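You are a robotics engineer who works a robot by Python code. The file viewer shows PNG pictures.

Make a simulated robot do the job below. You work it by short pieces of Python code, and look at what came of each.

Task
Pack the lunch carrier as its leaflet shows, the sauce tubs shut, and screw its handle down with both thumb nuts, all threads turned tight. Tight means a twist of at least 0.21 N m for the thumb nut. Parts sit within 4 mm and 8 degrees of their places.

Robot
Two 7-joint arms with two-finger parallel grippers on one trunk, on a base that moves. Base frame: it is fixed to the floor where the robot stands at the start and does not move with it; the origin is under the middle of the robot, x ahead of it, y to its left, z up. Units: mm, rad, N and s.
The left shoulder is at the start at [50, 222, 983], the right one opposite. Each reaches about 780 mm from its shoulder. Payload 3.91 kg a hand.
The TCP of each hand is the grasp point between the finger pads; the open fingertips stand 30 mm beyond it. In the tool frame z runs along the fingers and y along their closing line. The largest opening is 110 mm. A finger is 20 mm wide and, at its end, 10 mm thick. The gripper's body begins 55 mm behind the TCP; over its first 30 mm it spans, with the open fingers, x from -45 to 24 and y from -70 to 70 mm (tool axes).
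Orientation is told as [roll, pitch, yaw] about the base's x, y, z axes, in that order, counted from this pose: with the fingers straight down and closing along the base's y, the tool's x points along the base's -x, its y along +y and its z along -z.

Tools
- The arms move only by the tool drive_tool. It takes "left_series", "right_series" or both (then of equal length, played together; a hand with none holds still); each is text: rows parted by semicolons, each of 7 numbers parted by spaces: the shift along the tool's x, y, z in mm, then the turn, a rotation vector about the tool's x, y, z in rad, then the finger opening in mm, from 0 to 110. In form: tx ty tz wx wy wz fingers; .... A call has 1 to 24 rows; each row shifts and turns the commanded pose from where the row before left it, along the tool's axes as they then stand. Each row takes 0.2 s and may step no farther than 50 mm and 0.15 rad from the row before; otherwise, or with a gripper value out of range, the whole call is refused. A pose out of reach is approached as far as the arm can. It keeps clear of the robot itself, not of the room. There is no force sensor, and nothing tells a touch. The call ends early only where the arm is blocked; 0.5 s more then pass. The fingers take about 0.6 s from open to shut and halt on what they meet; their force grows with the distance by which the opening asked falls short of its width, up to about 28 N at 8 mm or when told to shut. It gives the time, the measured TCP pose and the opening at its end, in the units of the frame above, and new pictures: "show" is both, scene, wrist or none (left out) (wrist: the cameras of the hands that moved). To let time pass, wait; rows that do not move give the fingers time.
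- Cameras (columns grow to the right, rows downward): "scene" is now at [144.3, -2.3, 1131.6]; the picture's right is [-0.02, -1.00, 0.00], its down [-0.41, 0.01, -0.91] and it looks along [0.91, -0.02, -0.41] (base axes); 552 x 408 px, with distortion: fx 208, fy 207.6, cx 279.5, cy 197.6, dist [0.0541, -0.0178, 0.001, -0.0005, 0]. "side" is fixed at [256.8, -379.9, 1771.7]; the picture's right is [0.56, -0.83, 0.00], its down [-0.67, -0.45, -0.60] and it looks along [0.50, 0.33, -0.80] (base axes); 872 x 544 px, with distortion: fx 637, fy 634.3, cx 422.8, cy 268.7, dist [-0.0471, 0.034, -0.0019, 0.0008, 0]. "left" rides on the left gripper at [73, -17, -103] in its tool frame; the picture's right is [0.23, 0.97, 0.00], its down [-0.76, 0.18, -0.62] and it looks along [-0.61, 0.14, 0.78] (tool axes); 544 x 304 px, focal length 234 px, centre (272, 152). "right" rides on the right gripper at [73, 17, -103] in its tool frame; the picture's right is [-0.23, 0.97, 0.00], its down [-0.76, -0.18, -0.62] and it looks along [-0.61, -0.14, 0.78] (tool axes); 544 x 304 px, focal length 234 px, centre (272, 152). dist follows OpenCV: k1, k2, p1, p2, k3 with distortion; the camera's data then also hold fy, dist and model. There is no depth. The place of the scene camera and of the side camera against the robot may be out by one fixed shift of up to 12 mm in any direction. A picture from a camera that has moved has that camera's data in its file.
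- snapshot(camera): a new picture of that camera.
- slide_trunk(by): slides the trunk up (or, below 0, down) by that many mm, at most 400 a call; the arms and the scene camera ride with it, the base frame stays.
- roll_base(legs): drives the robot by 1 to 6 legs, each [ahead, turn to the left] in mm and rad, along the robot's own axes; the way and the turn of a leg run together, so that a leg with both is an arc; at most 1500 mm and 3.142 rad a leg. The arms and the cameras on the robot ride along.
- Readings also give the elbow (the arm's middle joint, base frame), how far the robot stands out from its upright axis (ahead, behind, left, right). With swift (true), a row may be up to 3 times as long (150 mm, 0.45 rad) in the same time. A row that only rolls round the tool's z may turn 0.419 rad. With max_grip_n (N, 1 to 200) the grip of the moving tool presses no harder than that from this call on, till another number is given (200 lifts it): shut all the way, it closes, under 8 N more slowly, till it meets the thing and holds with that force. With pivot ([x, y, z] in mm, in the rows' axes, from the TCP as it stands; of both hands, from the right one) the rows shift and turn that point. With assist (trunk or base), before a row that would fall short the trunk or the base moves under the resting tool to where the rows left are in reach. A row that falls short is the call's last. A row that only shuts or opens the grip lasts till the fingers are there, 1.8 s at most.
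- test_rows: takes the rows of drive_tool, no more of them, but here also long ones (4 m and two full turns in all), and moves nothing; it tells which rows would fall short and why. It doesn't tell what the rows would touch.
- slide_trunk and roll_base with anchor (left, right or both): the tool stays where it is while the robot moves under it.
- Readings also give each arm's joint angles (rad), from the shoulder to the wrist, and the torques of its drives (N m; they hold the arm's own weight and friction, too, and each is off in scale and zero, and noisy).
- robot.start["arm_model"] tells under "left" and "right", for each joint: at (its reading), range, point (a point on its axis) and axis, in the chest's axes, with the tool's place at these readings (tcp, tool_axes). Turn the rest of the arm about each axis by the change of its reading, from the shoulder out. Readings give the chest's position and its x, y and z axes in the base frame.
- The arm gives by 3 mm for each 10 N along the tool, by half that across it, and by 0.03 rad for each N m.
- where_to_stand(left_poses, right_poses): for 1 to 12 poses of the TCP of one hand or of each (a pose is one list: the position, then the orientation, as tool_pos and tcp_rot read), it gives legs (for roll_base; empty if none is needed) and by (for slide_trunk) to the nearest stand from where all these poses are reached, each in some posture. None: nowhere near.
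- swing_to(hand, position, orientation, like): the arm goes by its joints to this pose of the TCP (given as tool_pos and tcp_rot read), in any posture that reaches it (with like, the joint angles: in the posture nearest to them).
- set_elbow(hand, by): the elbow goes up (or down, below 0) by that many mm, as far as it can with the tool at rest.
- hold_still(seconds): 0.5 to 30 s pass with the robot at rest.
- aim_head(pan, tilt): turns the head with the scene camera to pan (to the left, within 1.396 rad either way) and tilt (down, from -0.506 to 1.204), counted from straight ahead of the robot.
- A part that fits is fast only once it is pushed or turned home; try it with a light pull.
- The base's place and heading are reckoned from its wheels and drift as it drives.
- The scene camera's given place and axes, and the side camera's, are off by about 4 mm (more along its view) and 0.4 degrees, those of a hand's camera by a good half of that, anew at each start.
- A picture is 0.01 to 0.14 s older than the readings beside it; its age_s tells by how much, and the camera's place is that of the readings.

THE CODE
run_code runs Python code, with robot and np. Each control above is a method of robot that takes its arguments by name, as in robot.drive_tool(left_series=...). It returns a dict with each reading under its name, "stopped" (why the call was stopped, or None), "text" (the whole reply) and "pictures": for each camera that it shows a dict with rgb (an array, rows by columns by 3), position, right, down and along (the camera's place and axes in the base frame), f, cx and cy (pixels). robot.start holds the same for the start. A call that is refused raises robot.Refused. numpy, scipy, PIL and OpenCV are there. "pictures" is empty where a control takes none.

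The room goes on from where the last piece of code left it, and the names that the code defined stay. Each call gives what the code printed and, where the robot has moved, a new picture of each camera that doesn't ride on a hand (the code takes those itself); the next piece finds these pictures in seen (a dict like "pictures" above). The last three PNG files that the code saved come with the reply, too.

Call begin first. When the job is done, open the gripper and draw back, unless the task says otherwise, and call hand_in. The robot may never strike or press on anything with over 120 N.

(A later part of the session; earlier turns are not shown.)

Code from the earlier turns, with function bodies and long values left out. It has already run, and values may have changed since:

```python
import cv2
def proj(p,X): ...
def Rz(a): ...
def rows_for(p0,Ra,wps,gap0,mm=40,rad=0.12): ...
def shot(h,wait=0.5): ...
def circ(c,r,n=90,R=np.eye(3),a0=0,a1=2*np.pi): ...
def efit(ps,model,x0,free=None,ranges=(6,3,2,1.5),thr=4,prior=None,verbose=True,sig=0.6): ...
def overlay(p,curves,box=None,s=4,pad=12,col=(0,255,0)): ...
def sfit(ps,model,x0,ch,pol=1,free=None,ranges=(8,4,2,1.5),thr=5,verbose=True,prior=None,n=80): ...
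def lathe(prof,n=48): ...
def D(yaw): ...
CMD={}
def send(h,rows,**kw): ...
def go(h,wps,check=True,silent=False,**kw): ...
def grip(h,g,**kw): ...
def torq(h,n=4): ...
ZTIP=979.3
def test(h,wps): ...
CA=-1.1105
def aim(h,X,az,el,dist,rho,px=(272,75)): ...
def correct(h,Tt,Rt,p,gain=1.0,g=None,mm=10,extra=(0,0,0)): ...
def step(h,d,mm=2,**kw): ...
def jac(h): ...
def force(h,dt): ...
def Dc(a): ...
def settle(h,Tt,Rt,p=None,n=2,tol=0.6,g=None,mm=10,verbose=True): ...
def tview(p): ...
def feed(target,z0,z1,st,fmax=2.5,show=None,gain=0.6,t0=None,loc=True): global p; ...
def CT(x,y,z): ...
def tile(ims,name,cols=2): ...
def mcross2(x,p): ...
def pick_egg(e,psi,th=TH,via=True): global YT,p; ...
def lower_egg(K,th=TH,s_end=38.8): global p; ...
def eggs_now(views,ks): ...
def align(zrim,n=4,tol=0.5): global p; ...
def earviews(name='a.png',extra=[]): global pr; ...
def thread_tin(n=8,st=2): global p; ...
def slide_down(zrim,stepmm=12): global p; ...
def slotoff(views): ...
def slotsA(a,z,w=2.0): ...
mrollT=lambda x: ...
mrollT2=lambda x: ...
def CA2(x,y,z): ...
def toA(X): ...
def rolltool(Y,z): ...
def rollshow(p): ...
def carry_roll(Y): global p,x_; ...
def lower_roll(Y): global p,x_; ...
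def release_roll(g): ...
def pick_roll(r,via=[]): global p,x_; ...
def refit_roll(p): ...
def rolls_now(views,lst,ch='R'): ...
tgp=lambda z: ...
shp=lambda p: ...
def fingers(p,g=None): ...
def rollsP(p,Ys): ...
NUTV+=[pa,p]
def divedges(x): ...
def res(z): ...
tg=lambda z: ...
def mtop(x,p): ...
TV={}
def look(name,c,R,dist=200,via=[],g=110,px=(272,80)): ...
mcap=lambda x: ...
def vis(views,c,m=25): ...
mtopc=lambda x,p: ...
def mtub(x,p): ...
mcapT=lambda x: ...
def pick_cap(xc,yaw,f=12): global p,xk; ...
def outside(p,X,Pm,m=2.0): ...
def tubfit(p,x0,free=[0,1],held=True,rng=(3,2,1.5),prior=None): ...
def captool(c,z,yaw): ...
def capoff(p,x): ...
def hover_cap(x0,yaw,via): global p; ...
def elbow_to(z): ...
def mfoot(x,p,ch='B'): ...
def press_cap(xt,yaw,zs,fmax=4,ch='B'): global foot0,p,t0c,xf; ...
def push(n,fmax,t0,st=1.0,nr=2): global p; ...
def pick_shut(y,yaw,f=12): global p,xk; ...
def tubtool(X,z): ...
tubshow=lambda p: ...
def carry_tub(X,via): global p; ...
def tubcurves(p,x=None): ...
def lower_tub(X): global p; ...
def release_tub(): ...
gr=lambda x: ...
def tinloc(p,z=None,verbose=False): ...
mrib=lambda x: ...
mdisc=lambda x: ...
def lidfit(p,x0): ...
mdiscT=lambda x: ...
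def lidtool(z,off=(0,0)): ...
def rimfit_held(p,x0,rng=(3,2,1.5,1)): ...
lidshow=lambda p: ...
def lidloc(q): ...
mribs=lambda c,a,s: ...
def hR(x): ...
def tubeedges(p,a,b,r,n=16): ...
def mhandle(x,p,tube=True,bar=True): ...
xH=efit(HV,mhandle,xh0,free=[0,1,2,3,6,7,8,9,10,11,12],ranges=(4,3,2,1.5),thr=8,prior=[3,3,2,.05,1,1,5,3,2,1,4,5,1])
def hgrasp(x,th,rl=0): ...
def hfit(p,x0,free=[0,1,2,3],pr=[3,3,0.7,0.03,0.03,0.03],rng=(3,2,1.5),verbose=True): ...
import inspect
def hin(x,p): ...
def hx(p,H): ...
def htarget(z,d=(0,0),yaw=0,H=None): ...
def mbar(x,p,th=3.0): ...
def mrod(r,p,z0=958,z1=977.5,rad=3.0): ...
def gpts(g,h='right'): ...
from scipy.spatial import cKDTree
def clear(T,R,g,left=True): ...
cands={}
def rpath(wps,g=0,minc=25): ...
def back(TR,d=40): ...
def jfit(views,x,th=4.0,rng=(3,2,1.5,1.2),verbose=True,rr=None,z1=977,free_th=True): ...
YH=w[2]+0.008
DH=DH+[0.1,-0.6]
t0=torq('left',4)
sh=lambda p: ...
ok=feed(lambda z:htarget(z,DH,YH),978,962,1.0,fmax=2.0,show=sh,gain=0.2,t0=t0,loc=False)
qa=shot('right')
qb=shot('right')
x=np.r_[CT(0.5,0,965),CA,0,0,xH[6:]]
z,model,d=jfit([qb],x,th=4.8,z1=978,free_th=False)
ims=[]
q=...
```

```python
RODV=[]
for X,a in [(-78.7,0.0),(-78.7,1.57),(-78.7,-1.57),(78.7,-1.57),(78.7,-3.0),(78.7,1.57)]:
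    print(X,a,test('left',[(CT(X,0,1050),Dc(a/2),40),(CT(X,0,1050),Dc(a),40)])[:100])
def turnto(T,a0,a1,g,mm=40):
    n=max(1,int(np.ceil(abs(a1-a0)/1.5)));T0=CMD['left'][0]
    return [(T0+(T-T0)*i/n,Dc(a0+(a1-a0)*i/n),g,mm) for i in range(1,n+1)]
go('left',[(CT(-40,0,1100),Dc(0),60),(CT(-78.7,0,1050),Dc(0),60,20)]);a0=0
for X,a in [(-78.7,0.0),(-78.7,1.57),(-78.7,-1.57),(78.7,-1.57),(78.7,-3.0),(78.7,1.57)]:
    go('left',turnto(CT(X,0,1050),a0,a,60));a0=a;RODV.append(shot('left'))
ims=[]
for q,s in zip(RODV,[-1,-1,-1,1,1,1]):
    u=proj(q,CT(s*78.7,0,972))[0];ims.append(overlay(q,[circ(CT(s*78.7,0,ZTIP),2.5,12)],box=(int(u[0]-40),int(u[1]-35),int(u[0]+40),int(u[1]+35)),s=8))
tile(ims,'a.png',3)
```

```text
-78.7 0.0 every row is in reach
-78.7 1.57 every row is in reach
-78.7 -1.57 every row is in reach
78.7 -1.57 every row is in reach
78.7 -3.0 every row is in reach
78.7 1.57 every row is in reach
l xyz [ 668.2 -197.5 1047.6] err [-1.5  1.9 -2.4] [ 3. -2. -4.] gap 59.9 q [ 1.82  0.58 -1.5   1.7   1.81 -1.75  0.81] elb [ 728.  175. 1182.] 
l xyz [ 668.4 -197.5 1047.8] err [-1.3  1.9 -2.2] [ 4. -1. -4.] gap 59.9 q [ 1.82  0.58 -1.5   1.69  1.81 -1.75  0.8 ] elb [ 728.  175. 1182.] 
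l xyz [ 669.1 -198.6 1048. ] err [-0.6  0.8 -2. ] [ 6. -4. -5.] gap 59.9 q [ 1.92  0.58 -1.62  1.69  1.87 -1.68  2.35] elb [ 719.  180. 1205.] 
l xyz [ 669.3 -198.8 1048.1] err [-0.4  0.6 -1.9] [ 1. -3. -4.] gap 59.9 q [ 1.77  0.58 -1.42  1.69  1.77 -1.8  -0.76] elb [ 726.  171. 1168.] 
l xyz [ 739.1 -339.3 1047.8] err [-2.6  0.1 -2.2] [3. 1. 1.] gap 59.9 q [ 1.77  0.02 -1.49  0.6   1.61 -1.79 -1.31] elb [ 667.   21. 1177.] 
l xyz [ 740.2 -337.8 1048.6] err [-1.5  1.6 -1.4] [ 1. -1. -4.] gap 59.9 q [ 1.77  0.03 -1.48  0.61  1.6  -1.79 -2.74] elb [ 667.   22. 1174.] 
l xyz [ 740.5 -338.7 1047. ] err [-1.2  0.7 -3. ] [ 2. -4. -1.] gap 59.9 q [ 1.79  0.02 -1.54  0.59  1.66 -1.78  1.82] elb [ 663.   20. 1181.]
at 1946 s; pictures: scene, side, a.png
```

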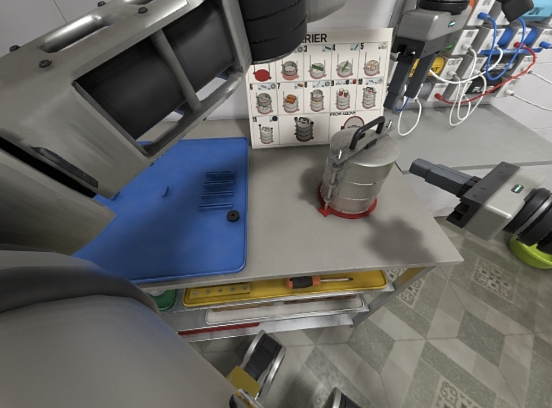

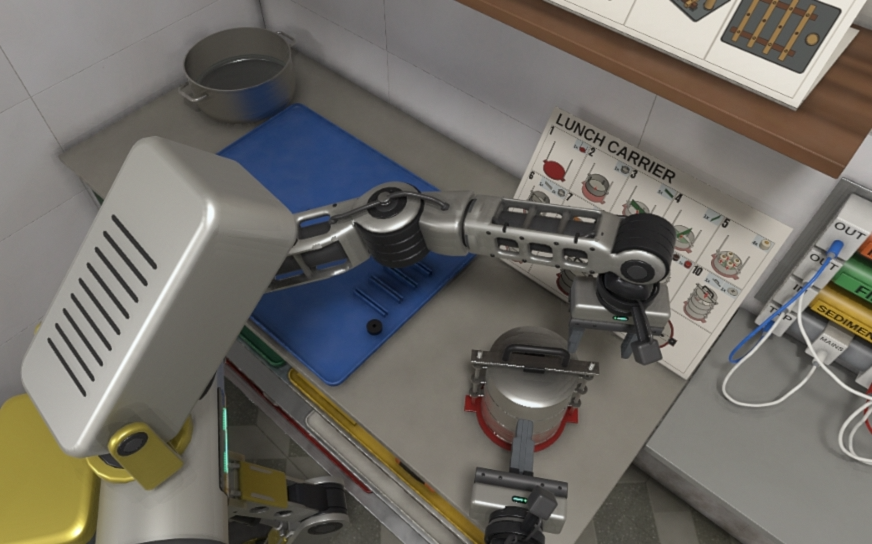

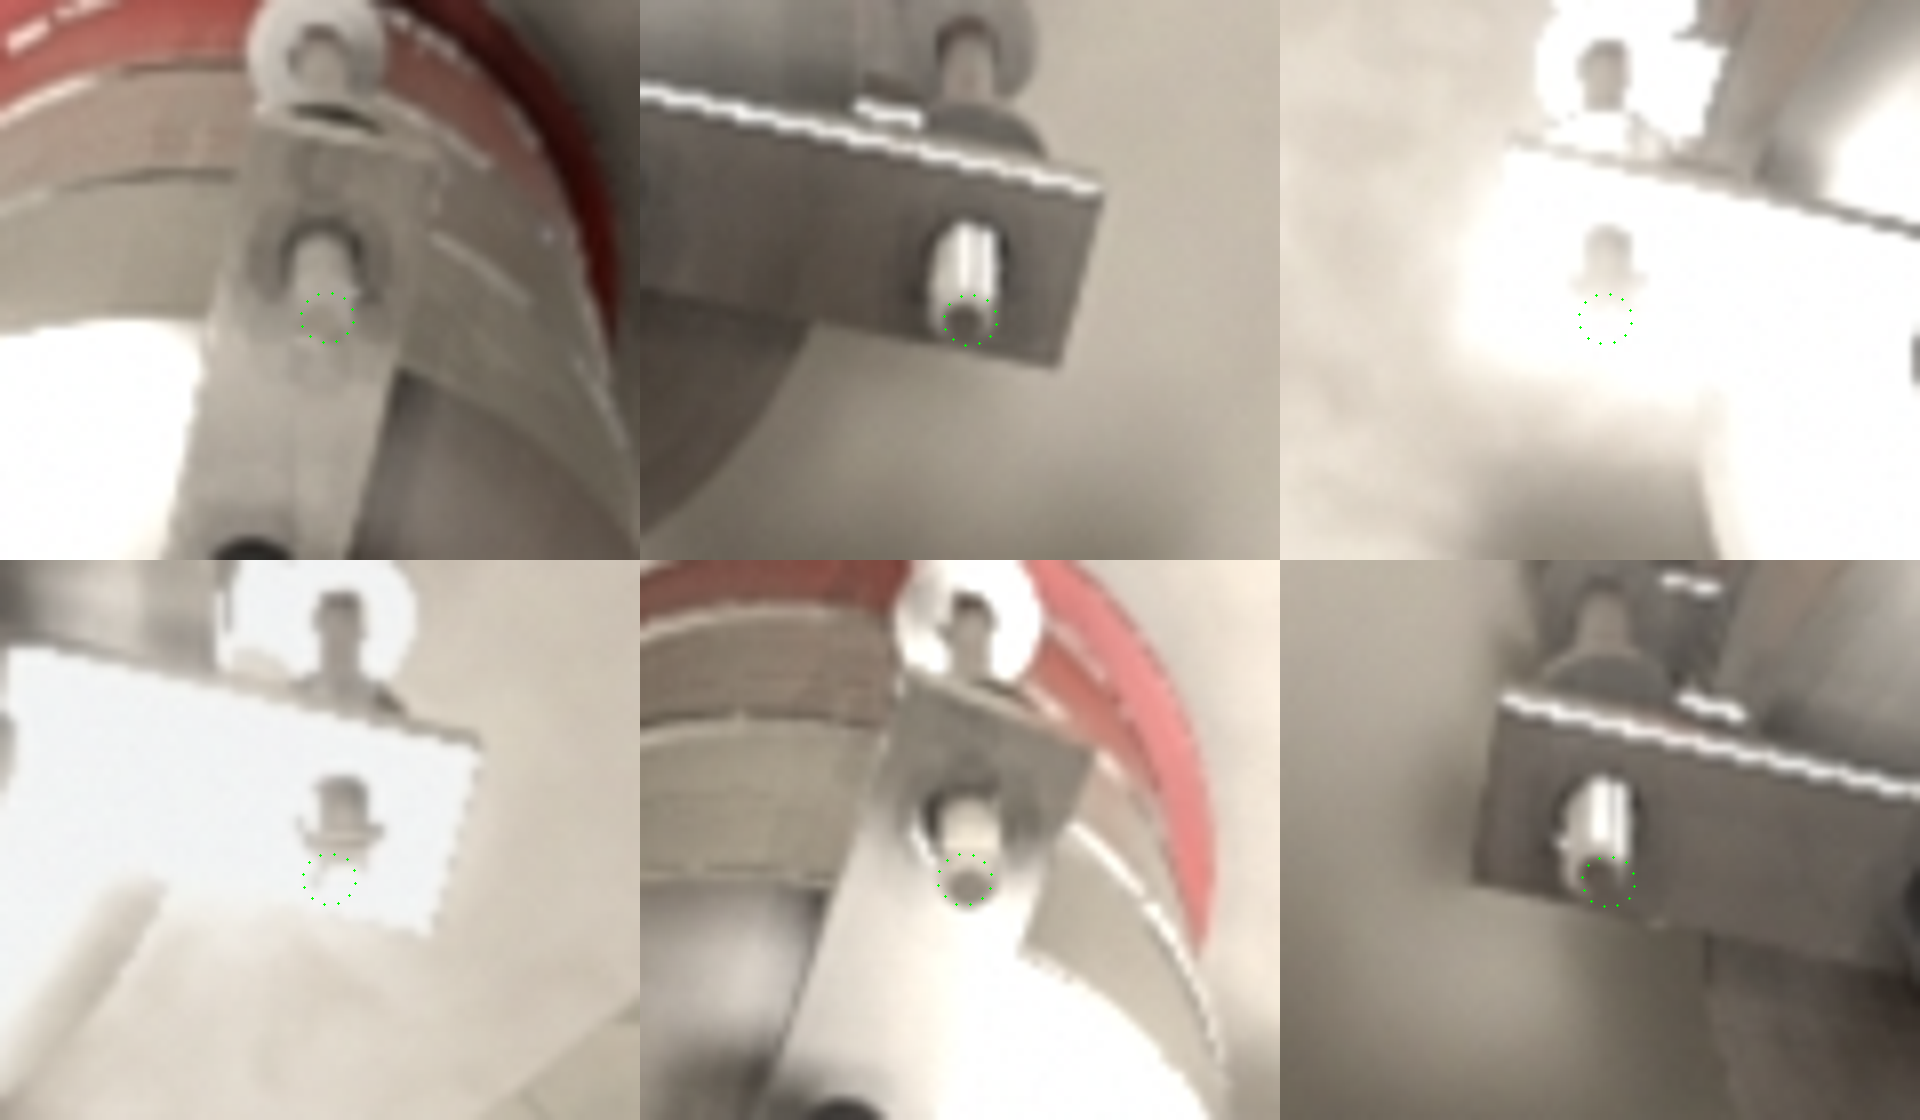

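```python
RN=CT(-78.2,0,ZTIP);RF=CT(79.4,0.2,ZTIP)
go('left',turnto(CT(0,0,1070),1.57,0,50))
N2=np.array([691.1,16.5,817.5])
go('left',[(np.array([690,-60,1060.]),Dc(0),50),(np.r_[N2[:2],960],Dc(0.3),50),(np.r_[N2[:2],880],Dc(0.3),50,25)])
NV=[shot('left')]
go('left',turnto(np.r_[N2[:2],880],0.3,-1.2,50));NV.append(shot('left'))
def mnut(x,p): return [(*circ(x[:3],x[3],60),'gray',0),(*circ(x[:3],x[4],20),'gray',0)]
xn=efit(NV,mnut,np.r_[N2,13,2.9],ranges=(4,2,1.5),prior=[3,3,3,1,0.5])
tile([overlay(q,mnut(xn,q),box=(130,0,410,200),s=3.5) for q in NV],'a.png',2)
```

```text
l xyz [ 706.1 -267.3 1067.8] err [ 0.4  2.1 -2.2] [ 3. -3. -3.] gap 49.9 q [ 1.8   0.35 -1.43  1.23  1.7  -1.85  0.59] elb [ 709.  108. 1176.] 
l xyz [690.5  17.7 878.7] err [-0.6  1.2 -1.3] [ 1. -4. -5.] gap 49.9 q [ 1.47  1.4  -1.64  2.34  1.44 -1.46  0.91] elb [ 665.  397. 1102.] 
l xyz [690.9  17.6 878.7] err [-0.2  1.1 -1.3] [ 4. -4. -1.] gap 49.9 q [ 1.41  1.4  -1.6   2.33  1.42 -1.46 -0.58] elb [ 665.  394. 1101.] 
fit [692.014, 17.646, 819.154, 13.811, 3.022] n 136 med|r| 0.12 inl 0.93
at 1956 s; pictures: scene, side, a.png
```

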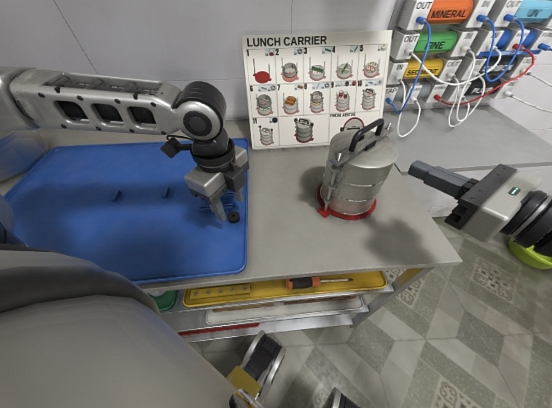

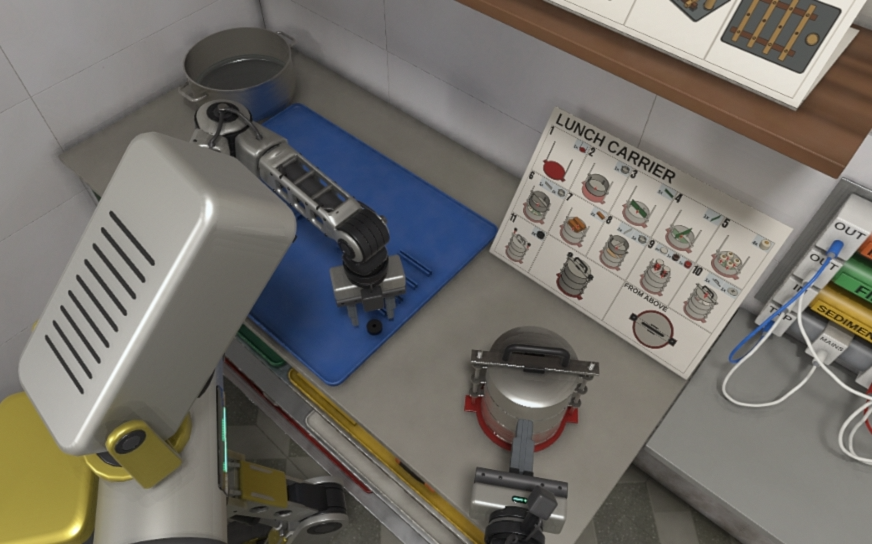

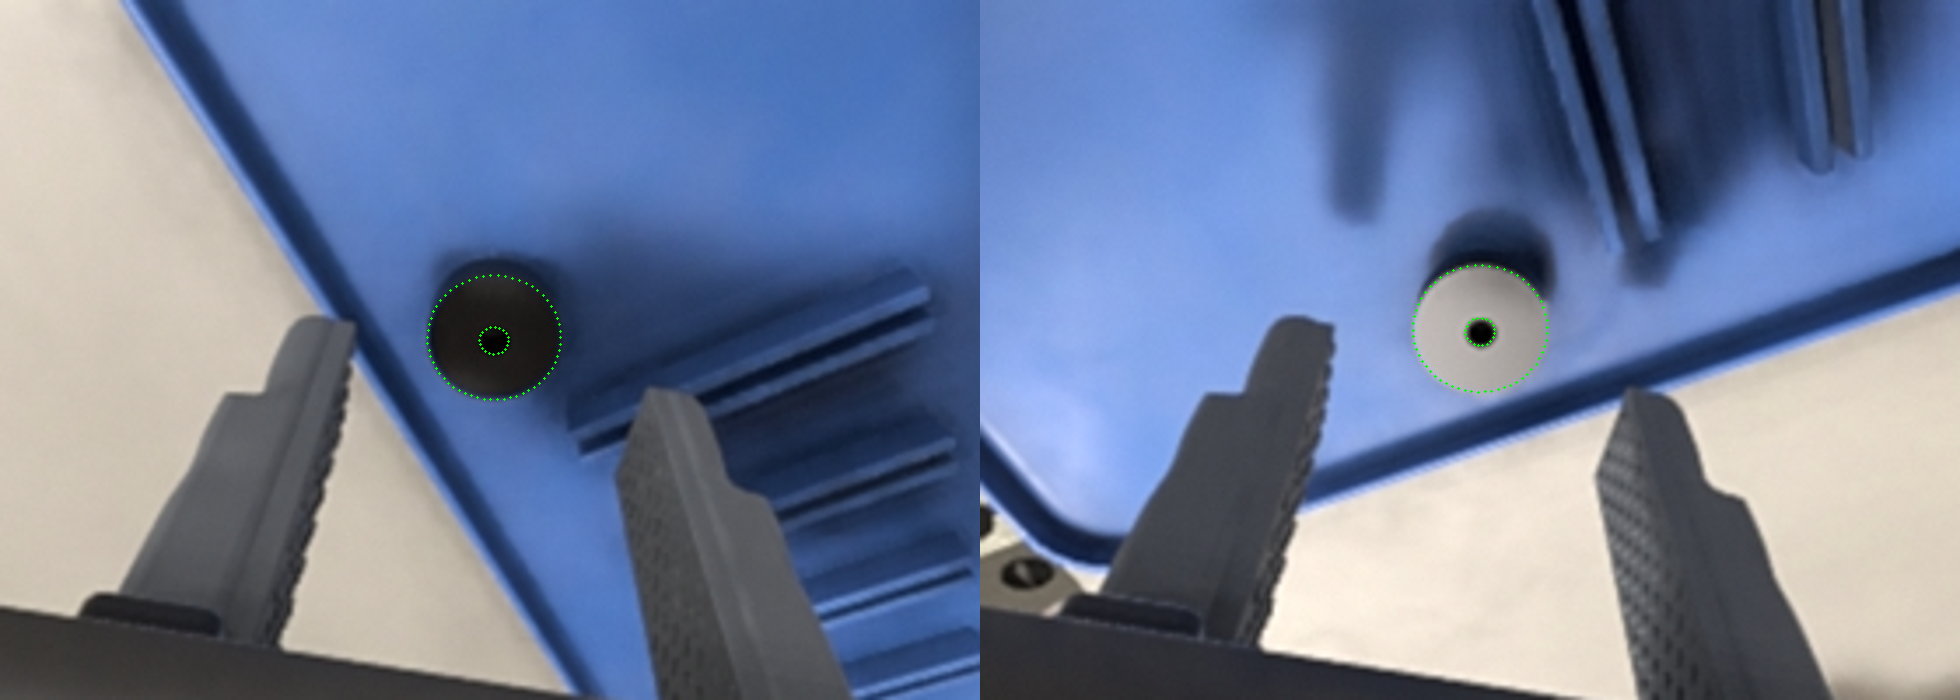

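```python
def topmap(q,c,z,half=60,s=6):
    g=np.arange(-half,half,1/s);X,Y=np.meshgrid(g,-g);P=np.c_[c[0]+X.ravel(),c[1]+Y.ravel(),np.full(X.size,z)];u=proj(q,P)
    return cv2.remap(q['rgb'],u[:,0].reshape(X.shape).astype(np.float32),u[:,1].reshape(X.shape).astype(np.float32),cv2.INTER_CUBIC)
def fingers_on(im,yaw,g,half=60,s=6,col=(0,255,0)):
    im=im.copy();R=D(yaw)
    for sg in(1,-1):
        P=np.array([[-10,sg*g/2,0],[10,sg*g/2,0],[10,sg*(g/2+10),0],[-10,sg*(g/2+10),0]])@R.T
        cv2.polylines(im,[np.c_[(P[:,0]+half)*s,(half-P[:,1])*s].astype(np.int32)],True,col,1)
    return im
ims=[fingers_on(fingers_on(topmap(q,xn,zz),CA-1.2,36),CA+0.4,36,col=(255,0,0)) for zz in(808,814) for q in NV]
tile(ims,'a.png',2)
```

```text
at 1956 s; pictures: a.png
```

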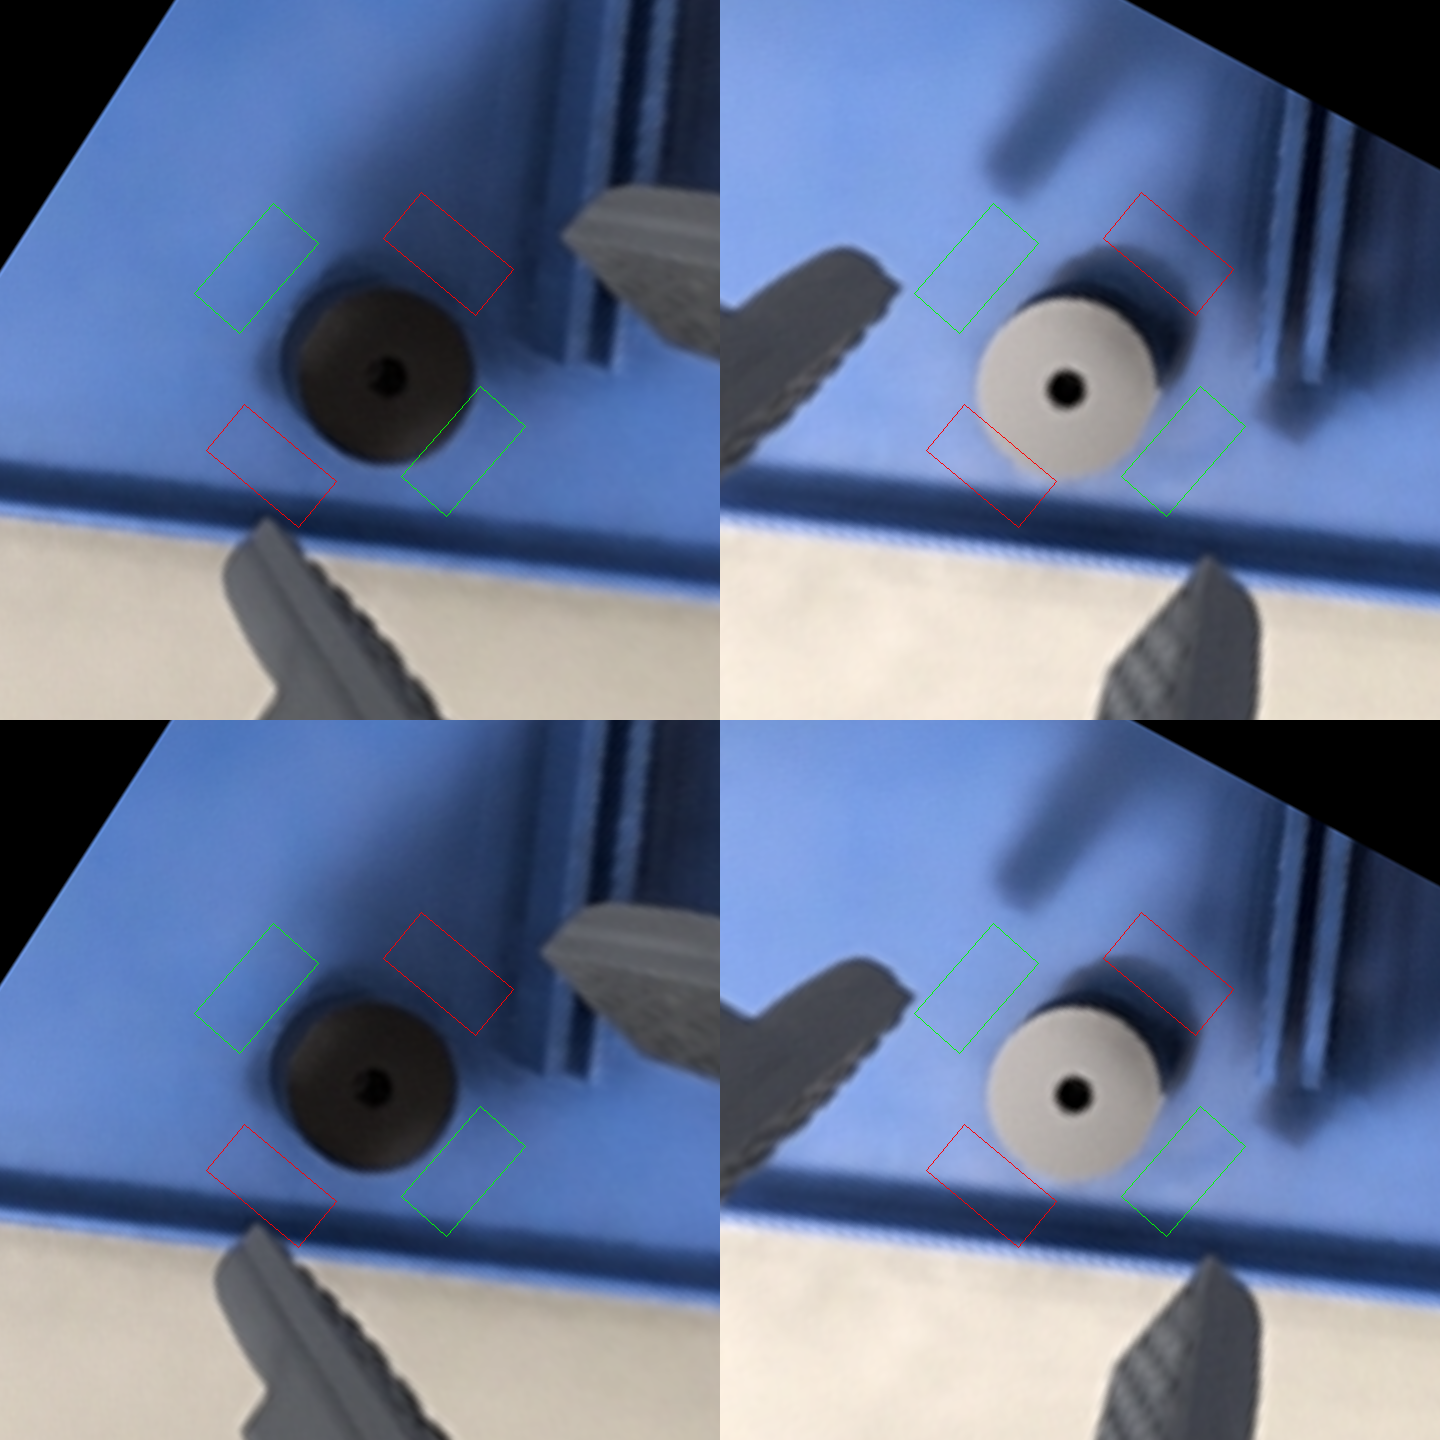

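```python
def nutloc(p,x0,z=None):
    return efit([p],mnut,x0,free=[0,1],ranges=(3,2,1.5),verbose=False)
xn[2]=819;Rn=Dc(-1.0)
go('left',[(np.r_[xn[:2],858],Rn,34,10)])
p=settle('left',np.r_[xn[:2],858],Rn,n=1);y=nutloc(p,xn);print('nut-tool',y[:3]-p['T'])
t0=torq('left',3)
for zt in(850,845,841,839):
    correct('left',np.r_[y[:2],zt],Rn,p,gain=1,mm=3);p=shot('left');y=nutloc(p,y);print('nut-tool',(y[:3]-p['T']).round(1),force('left',torq('left',2)-t0).round(1))
tile([overlay(p,mnut(y,p),box=(170,40,370,200),s=6)],'a.png',2)
```

```text
l xyz [690.1  18.9 855.1] err [-1.9  1.3 -2.9] [ 4. -3.  1.] gap 33.7 q [ 1.35  1.39 -1.62  2.32  1.36 -1.41 -0.38] elb [ 664.  393. 1100.] 
settled, lacks [-0.76  0.11 -0.56] [ 4.6 -1.5 -2.1]
nut-tool [ -1.54  -0.84 -39.56]
nut-tool [  0.    0.9 -31. ] [ 0.1 -0.3 -0.3]
nut-tool [ -0.2  -0.1 -25.2] [ 0.5 -0.3 -0.2]
nut-tool [  0.3  -0.4 -22.4] [ 0.4 -0.4 -0.4]
nut-tool [  0.4  -0.  -19.4] [ 0.2 -0.4 -0.8]
at 1969 s; pictures: scene, side, a.png
```

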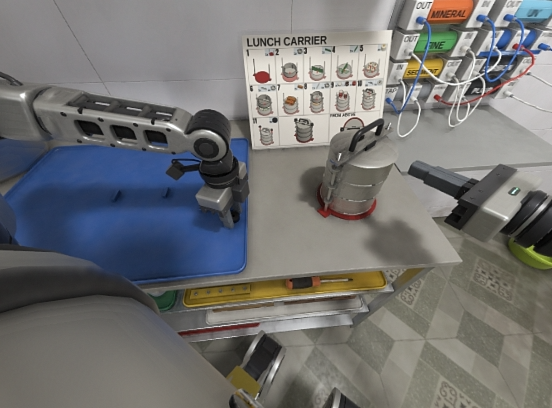

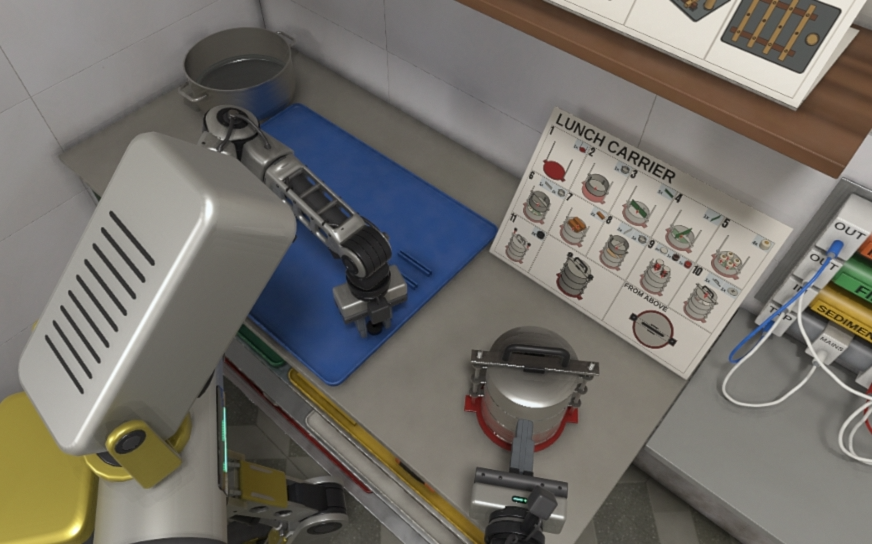

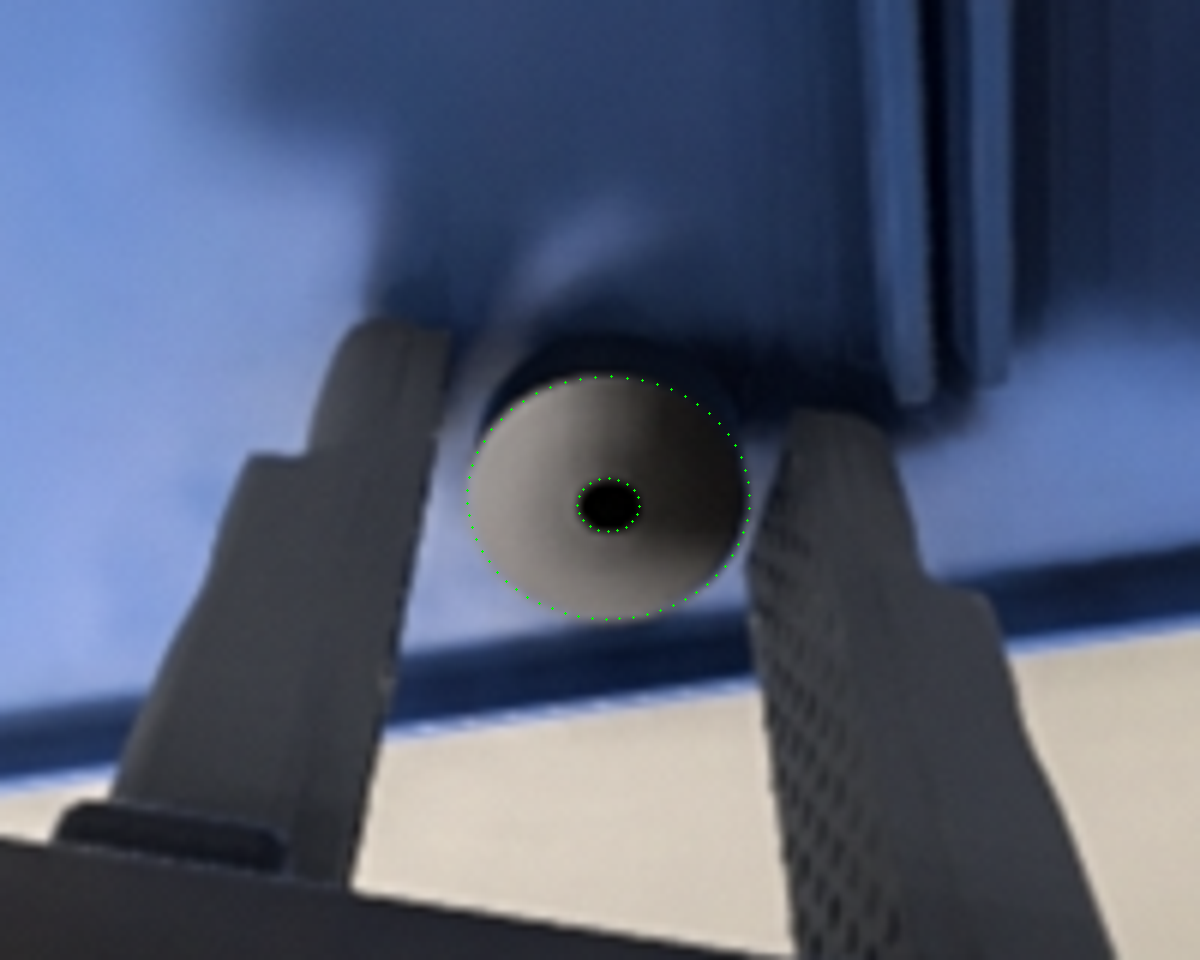

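```python
grip('left',0,max_grip_n=12);grip('left',0,max_grip_n=200)
pa=shot('left')
def nut_in(p,x0=None,free=[0,1,2]):
    q=tview(p);x0=np.r_[0,0,19.4,xn[3:]] if x0 is None else x0
    return efit([q],mnut,x0,free=free,ranges=(3,2,1.5),prior=[2,2,1,0.2,0.2])
ia=nut_in(pa,free=[0,1])
step('left',[0,0,10],3);step('left',[0,0,50],15)
pb=shot('left');ib=nut_in(pb,free=[0,1]);print(pb['gap'])
tile([overlay(tview(pa),mnut(ia,pa),box=(200,60,340,180),s=6),overlay(tview(pb),mnut(ib,pb),box=(200,60,340,180),s=6)],'a.png',2)
```

```text
gap 26.5 
gap 26.3 
fit [0.313, 0.005, 19.4, 13.811, 3.022] n 46 med|r| 0.12 inl 0.87
fit [0.29, -0.082, 19.4, 13.811, 3.022] n 54 med|r| 0.11 inl 0.98
26.2
at 1974 s; pictures: scene, side, a.png
```

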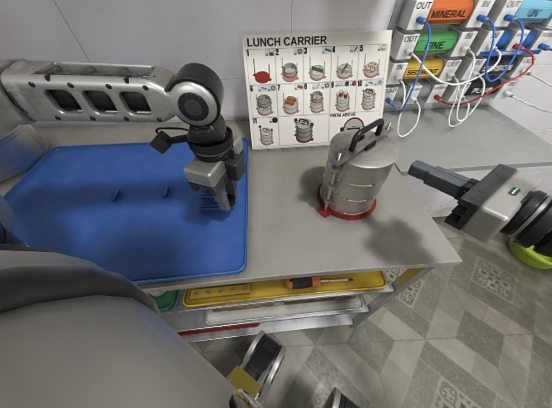

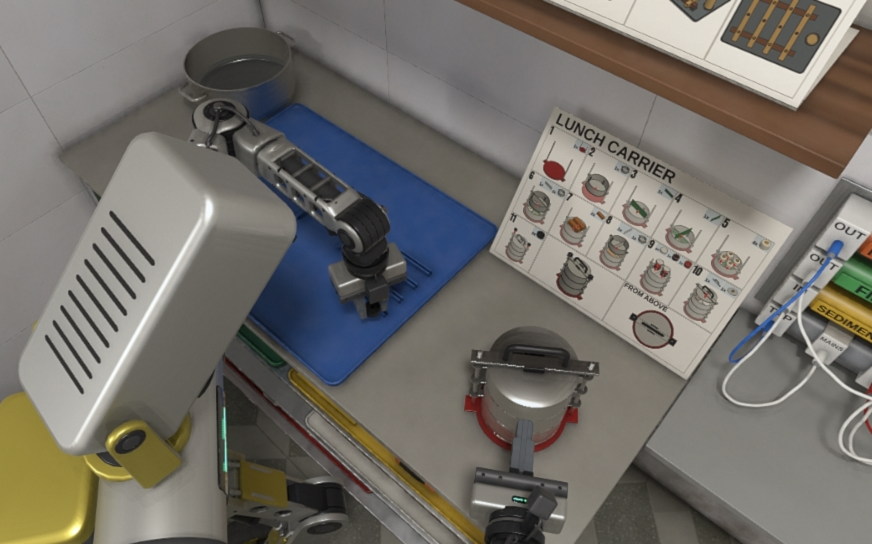

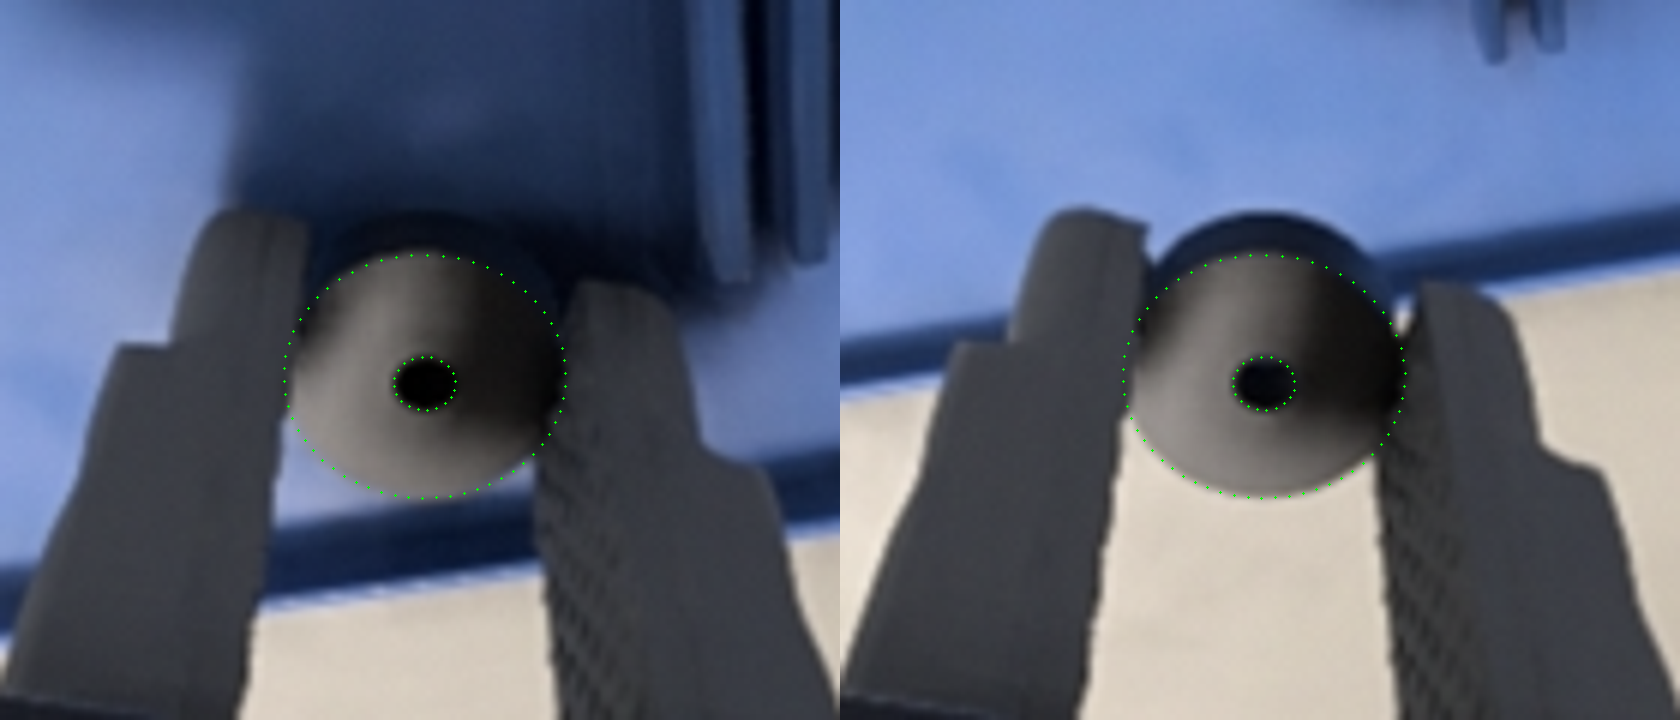

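```python
NIN=ib[:3].copy()
def ntarget(rod,zt,a): 
    R=Dc(a);return np.r_[rod[:2],zt]-R@np.r_[NIN[:2],0],R
go('left',[(np.r_[xn[:2],1000],Dc(-0.6),None,30),(np.array([680,-80,1070.]),Dc(0),None,30),(np.r_[RN[:2],1055],Dc(1.0),None,25),(np.r_[RN[:2],1055],Dc(1.9),None,25)])
Tt,Rt=ntarget(RN,1020,1.9)
p=settle('left',*ntarget(RN,1052,1.9),n=1)
go('left',[(CMD['left'][0]+[0,0,-32],None,None,6)])
p=settle('left',Tt,Rt,n=1)
def clear_sweep(T,R,g,rod,z=(995,1025)):
    P=gpts(g)@R.T+T;L=gpts(36,'left');r=np.hypot(L[:,0],L[:,1]);A=np.vstack([np.c_[r,zz-L[:,2]] for zz in z]);A=np.vstack([A,A*[0.5,1]])
    return round(cKDTree(A).query(np.c_[np.linalg.norm(P[:,:2]-rod[:2],axis=1),P[:,2]])[0].min())
for nm,X,az,el in [('n1',CT(-78,0,982),-1.57,0.15),('n3',CT(-78,0,982),-2.7,0.1),('n2',CT(-78,0,982),-2.2,0.1)]:
    for dist in range(160,260,5):
        T,R=aim('right',X,CA+az,el,dist,0,(272,45))
        c=clear(T,R,0)
        if min(c[:2])>=28: break
    cands[nm]=(T,R);print(nm,dist,T.round(),c,clear_sweep(T,R,0,RN),test('right',[(T,R,0)])[:130])
q=shot('right',0)
tile([overlay(p,[circ(RN,1.8,10)],box=(170,20,370,180),s=5),overlay(q,[],box=(130,0,290,130),s=6)],'a.png',2)
```

```text
l xyz [ 667.9 -198.9 1052.1] err [-2.   1.  -2.9] [ 6. -1.  3.] gap 26.2 q [ 1.93  0.58 -1.64  1.68  1.89 -1.68  2.68] elb [ 718.  177. 1208.] 
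settled, lacks [-0.32 -0.77  0.18] [-3.7  1.3 -0.4]
l xyz [ 670.4 -199.3 1018.2] err [-1.6  0.6 -4.5] [8. 0. 2.] gap 26.2 q [ 1.89  0.59 -1.68  1.72  1.84 -1.61  2.69] elb [ 723.  180. 1195.] 
settled, lacks [-0.11 -0.04  0.55] [-2.9  1.6 -1.2]
n1 200 [ 583. -231.  949.] (28, 59, 881) 29 every row is in reach
n3 190 [ 614. -142.  943.] (28, 53, 863) 19 every row is in reach
n2 190 [ 593. -176.  943.] (28, 51, 863) 19 every row is in reach
at 1984 s; pictures: scene, side, a.png
```

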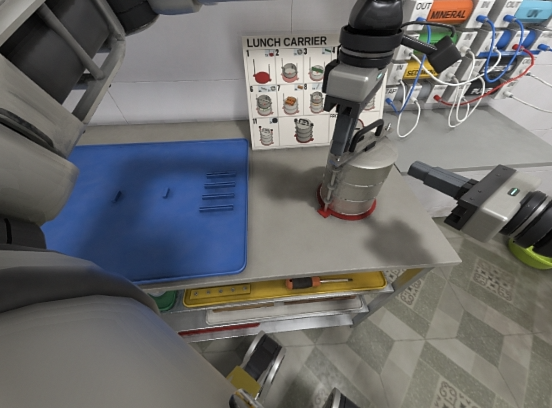

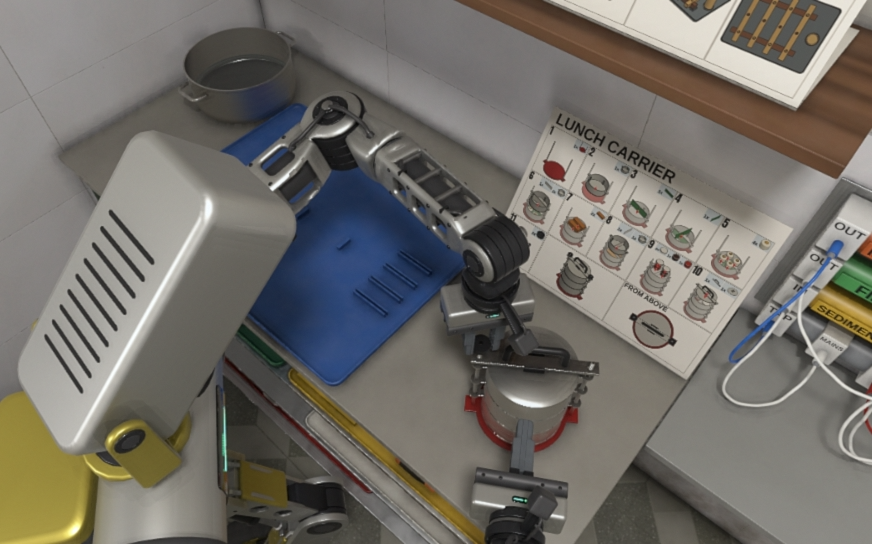

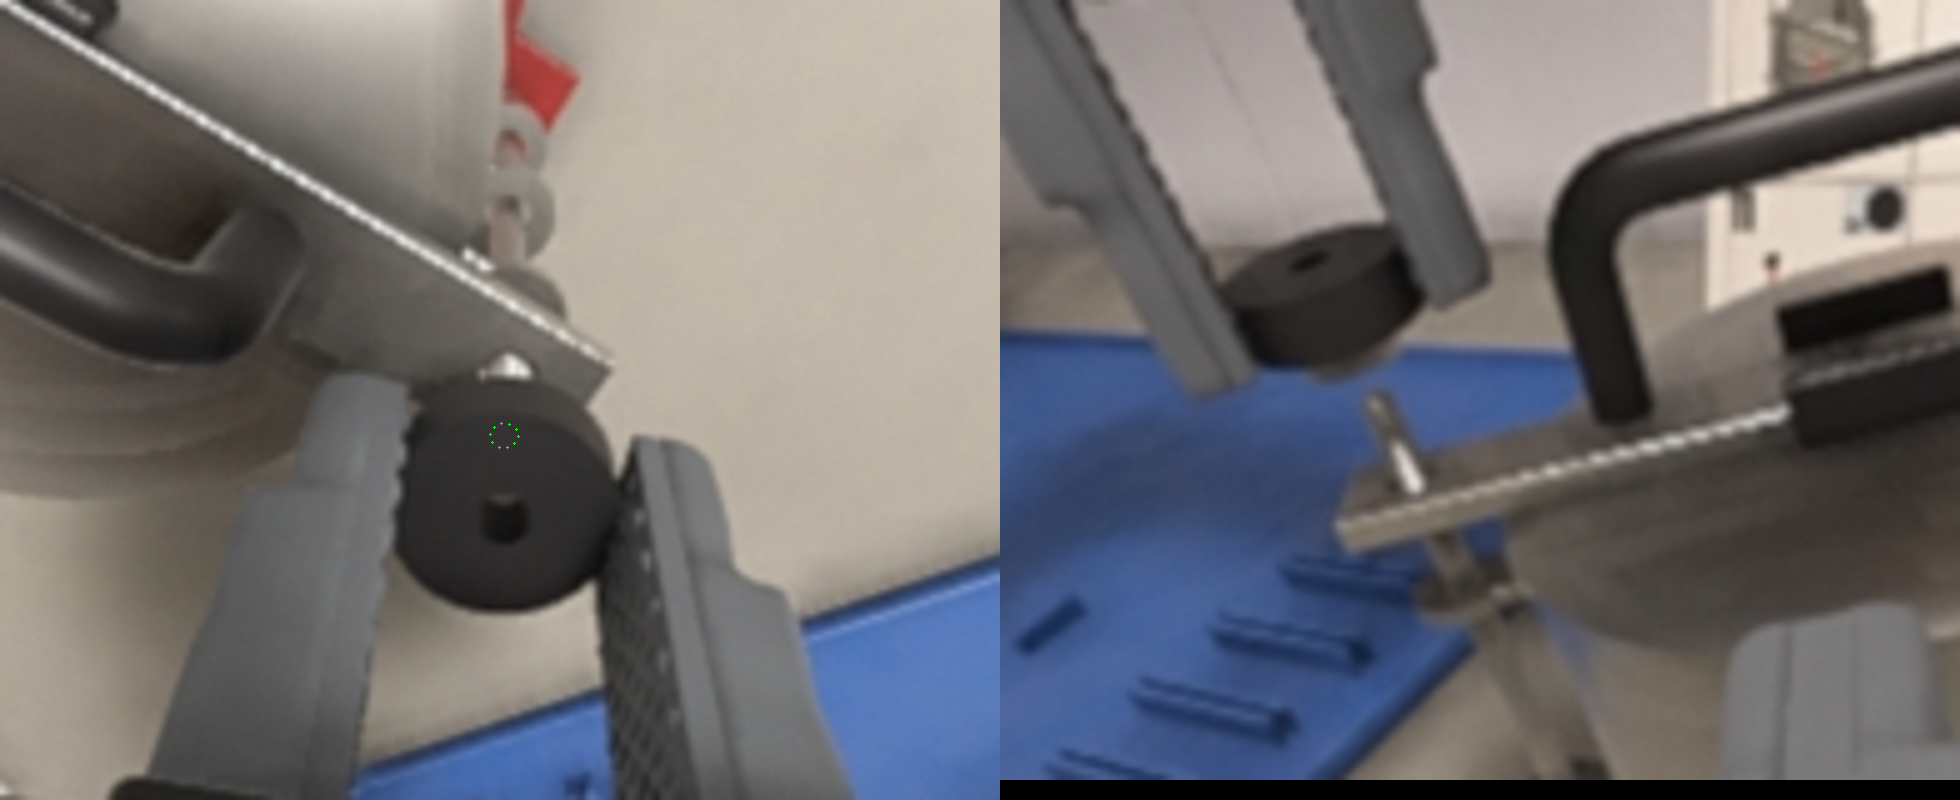

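```python
rpath([back(cands['m'],20),back(cands['n1'],25),back(cands['n3'],20),cands['n3']],minc=24);q3=shot('right');p3=shot('left',0)
rpath([back(cands['n3'],20),back(cands['n1'],25),cands['n1']],minc=24);q1=shot('right');p1=shot('left',0)
def nutcurves(c,q):
    return [circ(c,13.9,40),circ(c-[0,0,8.5],13.9,40),circ(c-[0,0,14.5],8,30)]
ims=[]
for q,pp in((q3,p3),(q1,p1)):
    c=pp['T']+pp['R']@NIN;print(Rz(-CA)@(c-RN));u=proj(q,RN)[0];b=(int(u[0]-45),max(0,int(u[1]-40)),int(u[0]+45),int(u[1]+35))
    ims+=[overlay(q,[],box=b,s=10),overlay(q,nutcurves(c,q)+mrod(RN,q,966,978),box=b,s=10)]
tile(ims,'a.png',2)
```

```text
clearance [ 28  53 860]
r xyz [ 616.7 -140.5  944.1] err [2.6 1.4 0.7] [ 0. -3. -7.] gap 0.0 q [ 0.45 -0.13 -1.5   1.72 -1.25 -1.54 -1.84] elb [ 311. -185.  852.] 
clearance [ 28  53 860]
r xyz [ 585.2 -229.   949.1] err [2.1 2.2 0.2] [ 2. -6. -7.] gap 0.0 q [ 0.89  0.72 -1.46  2.03 -1.58 -0.21 -0.6 ] elb [ 214. -412.  966.] 
[ 0.19  0.62 21.87]
[ 0.01  0.38 21.47]
at 1992 s; pictures: scene, side, a.png
```

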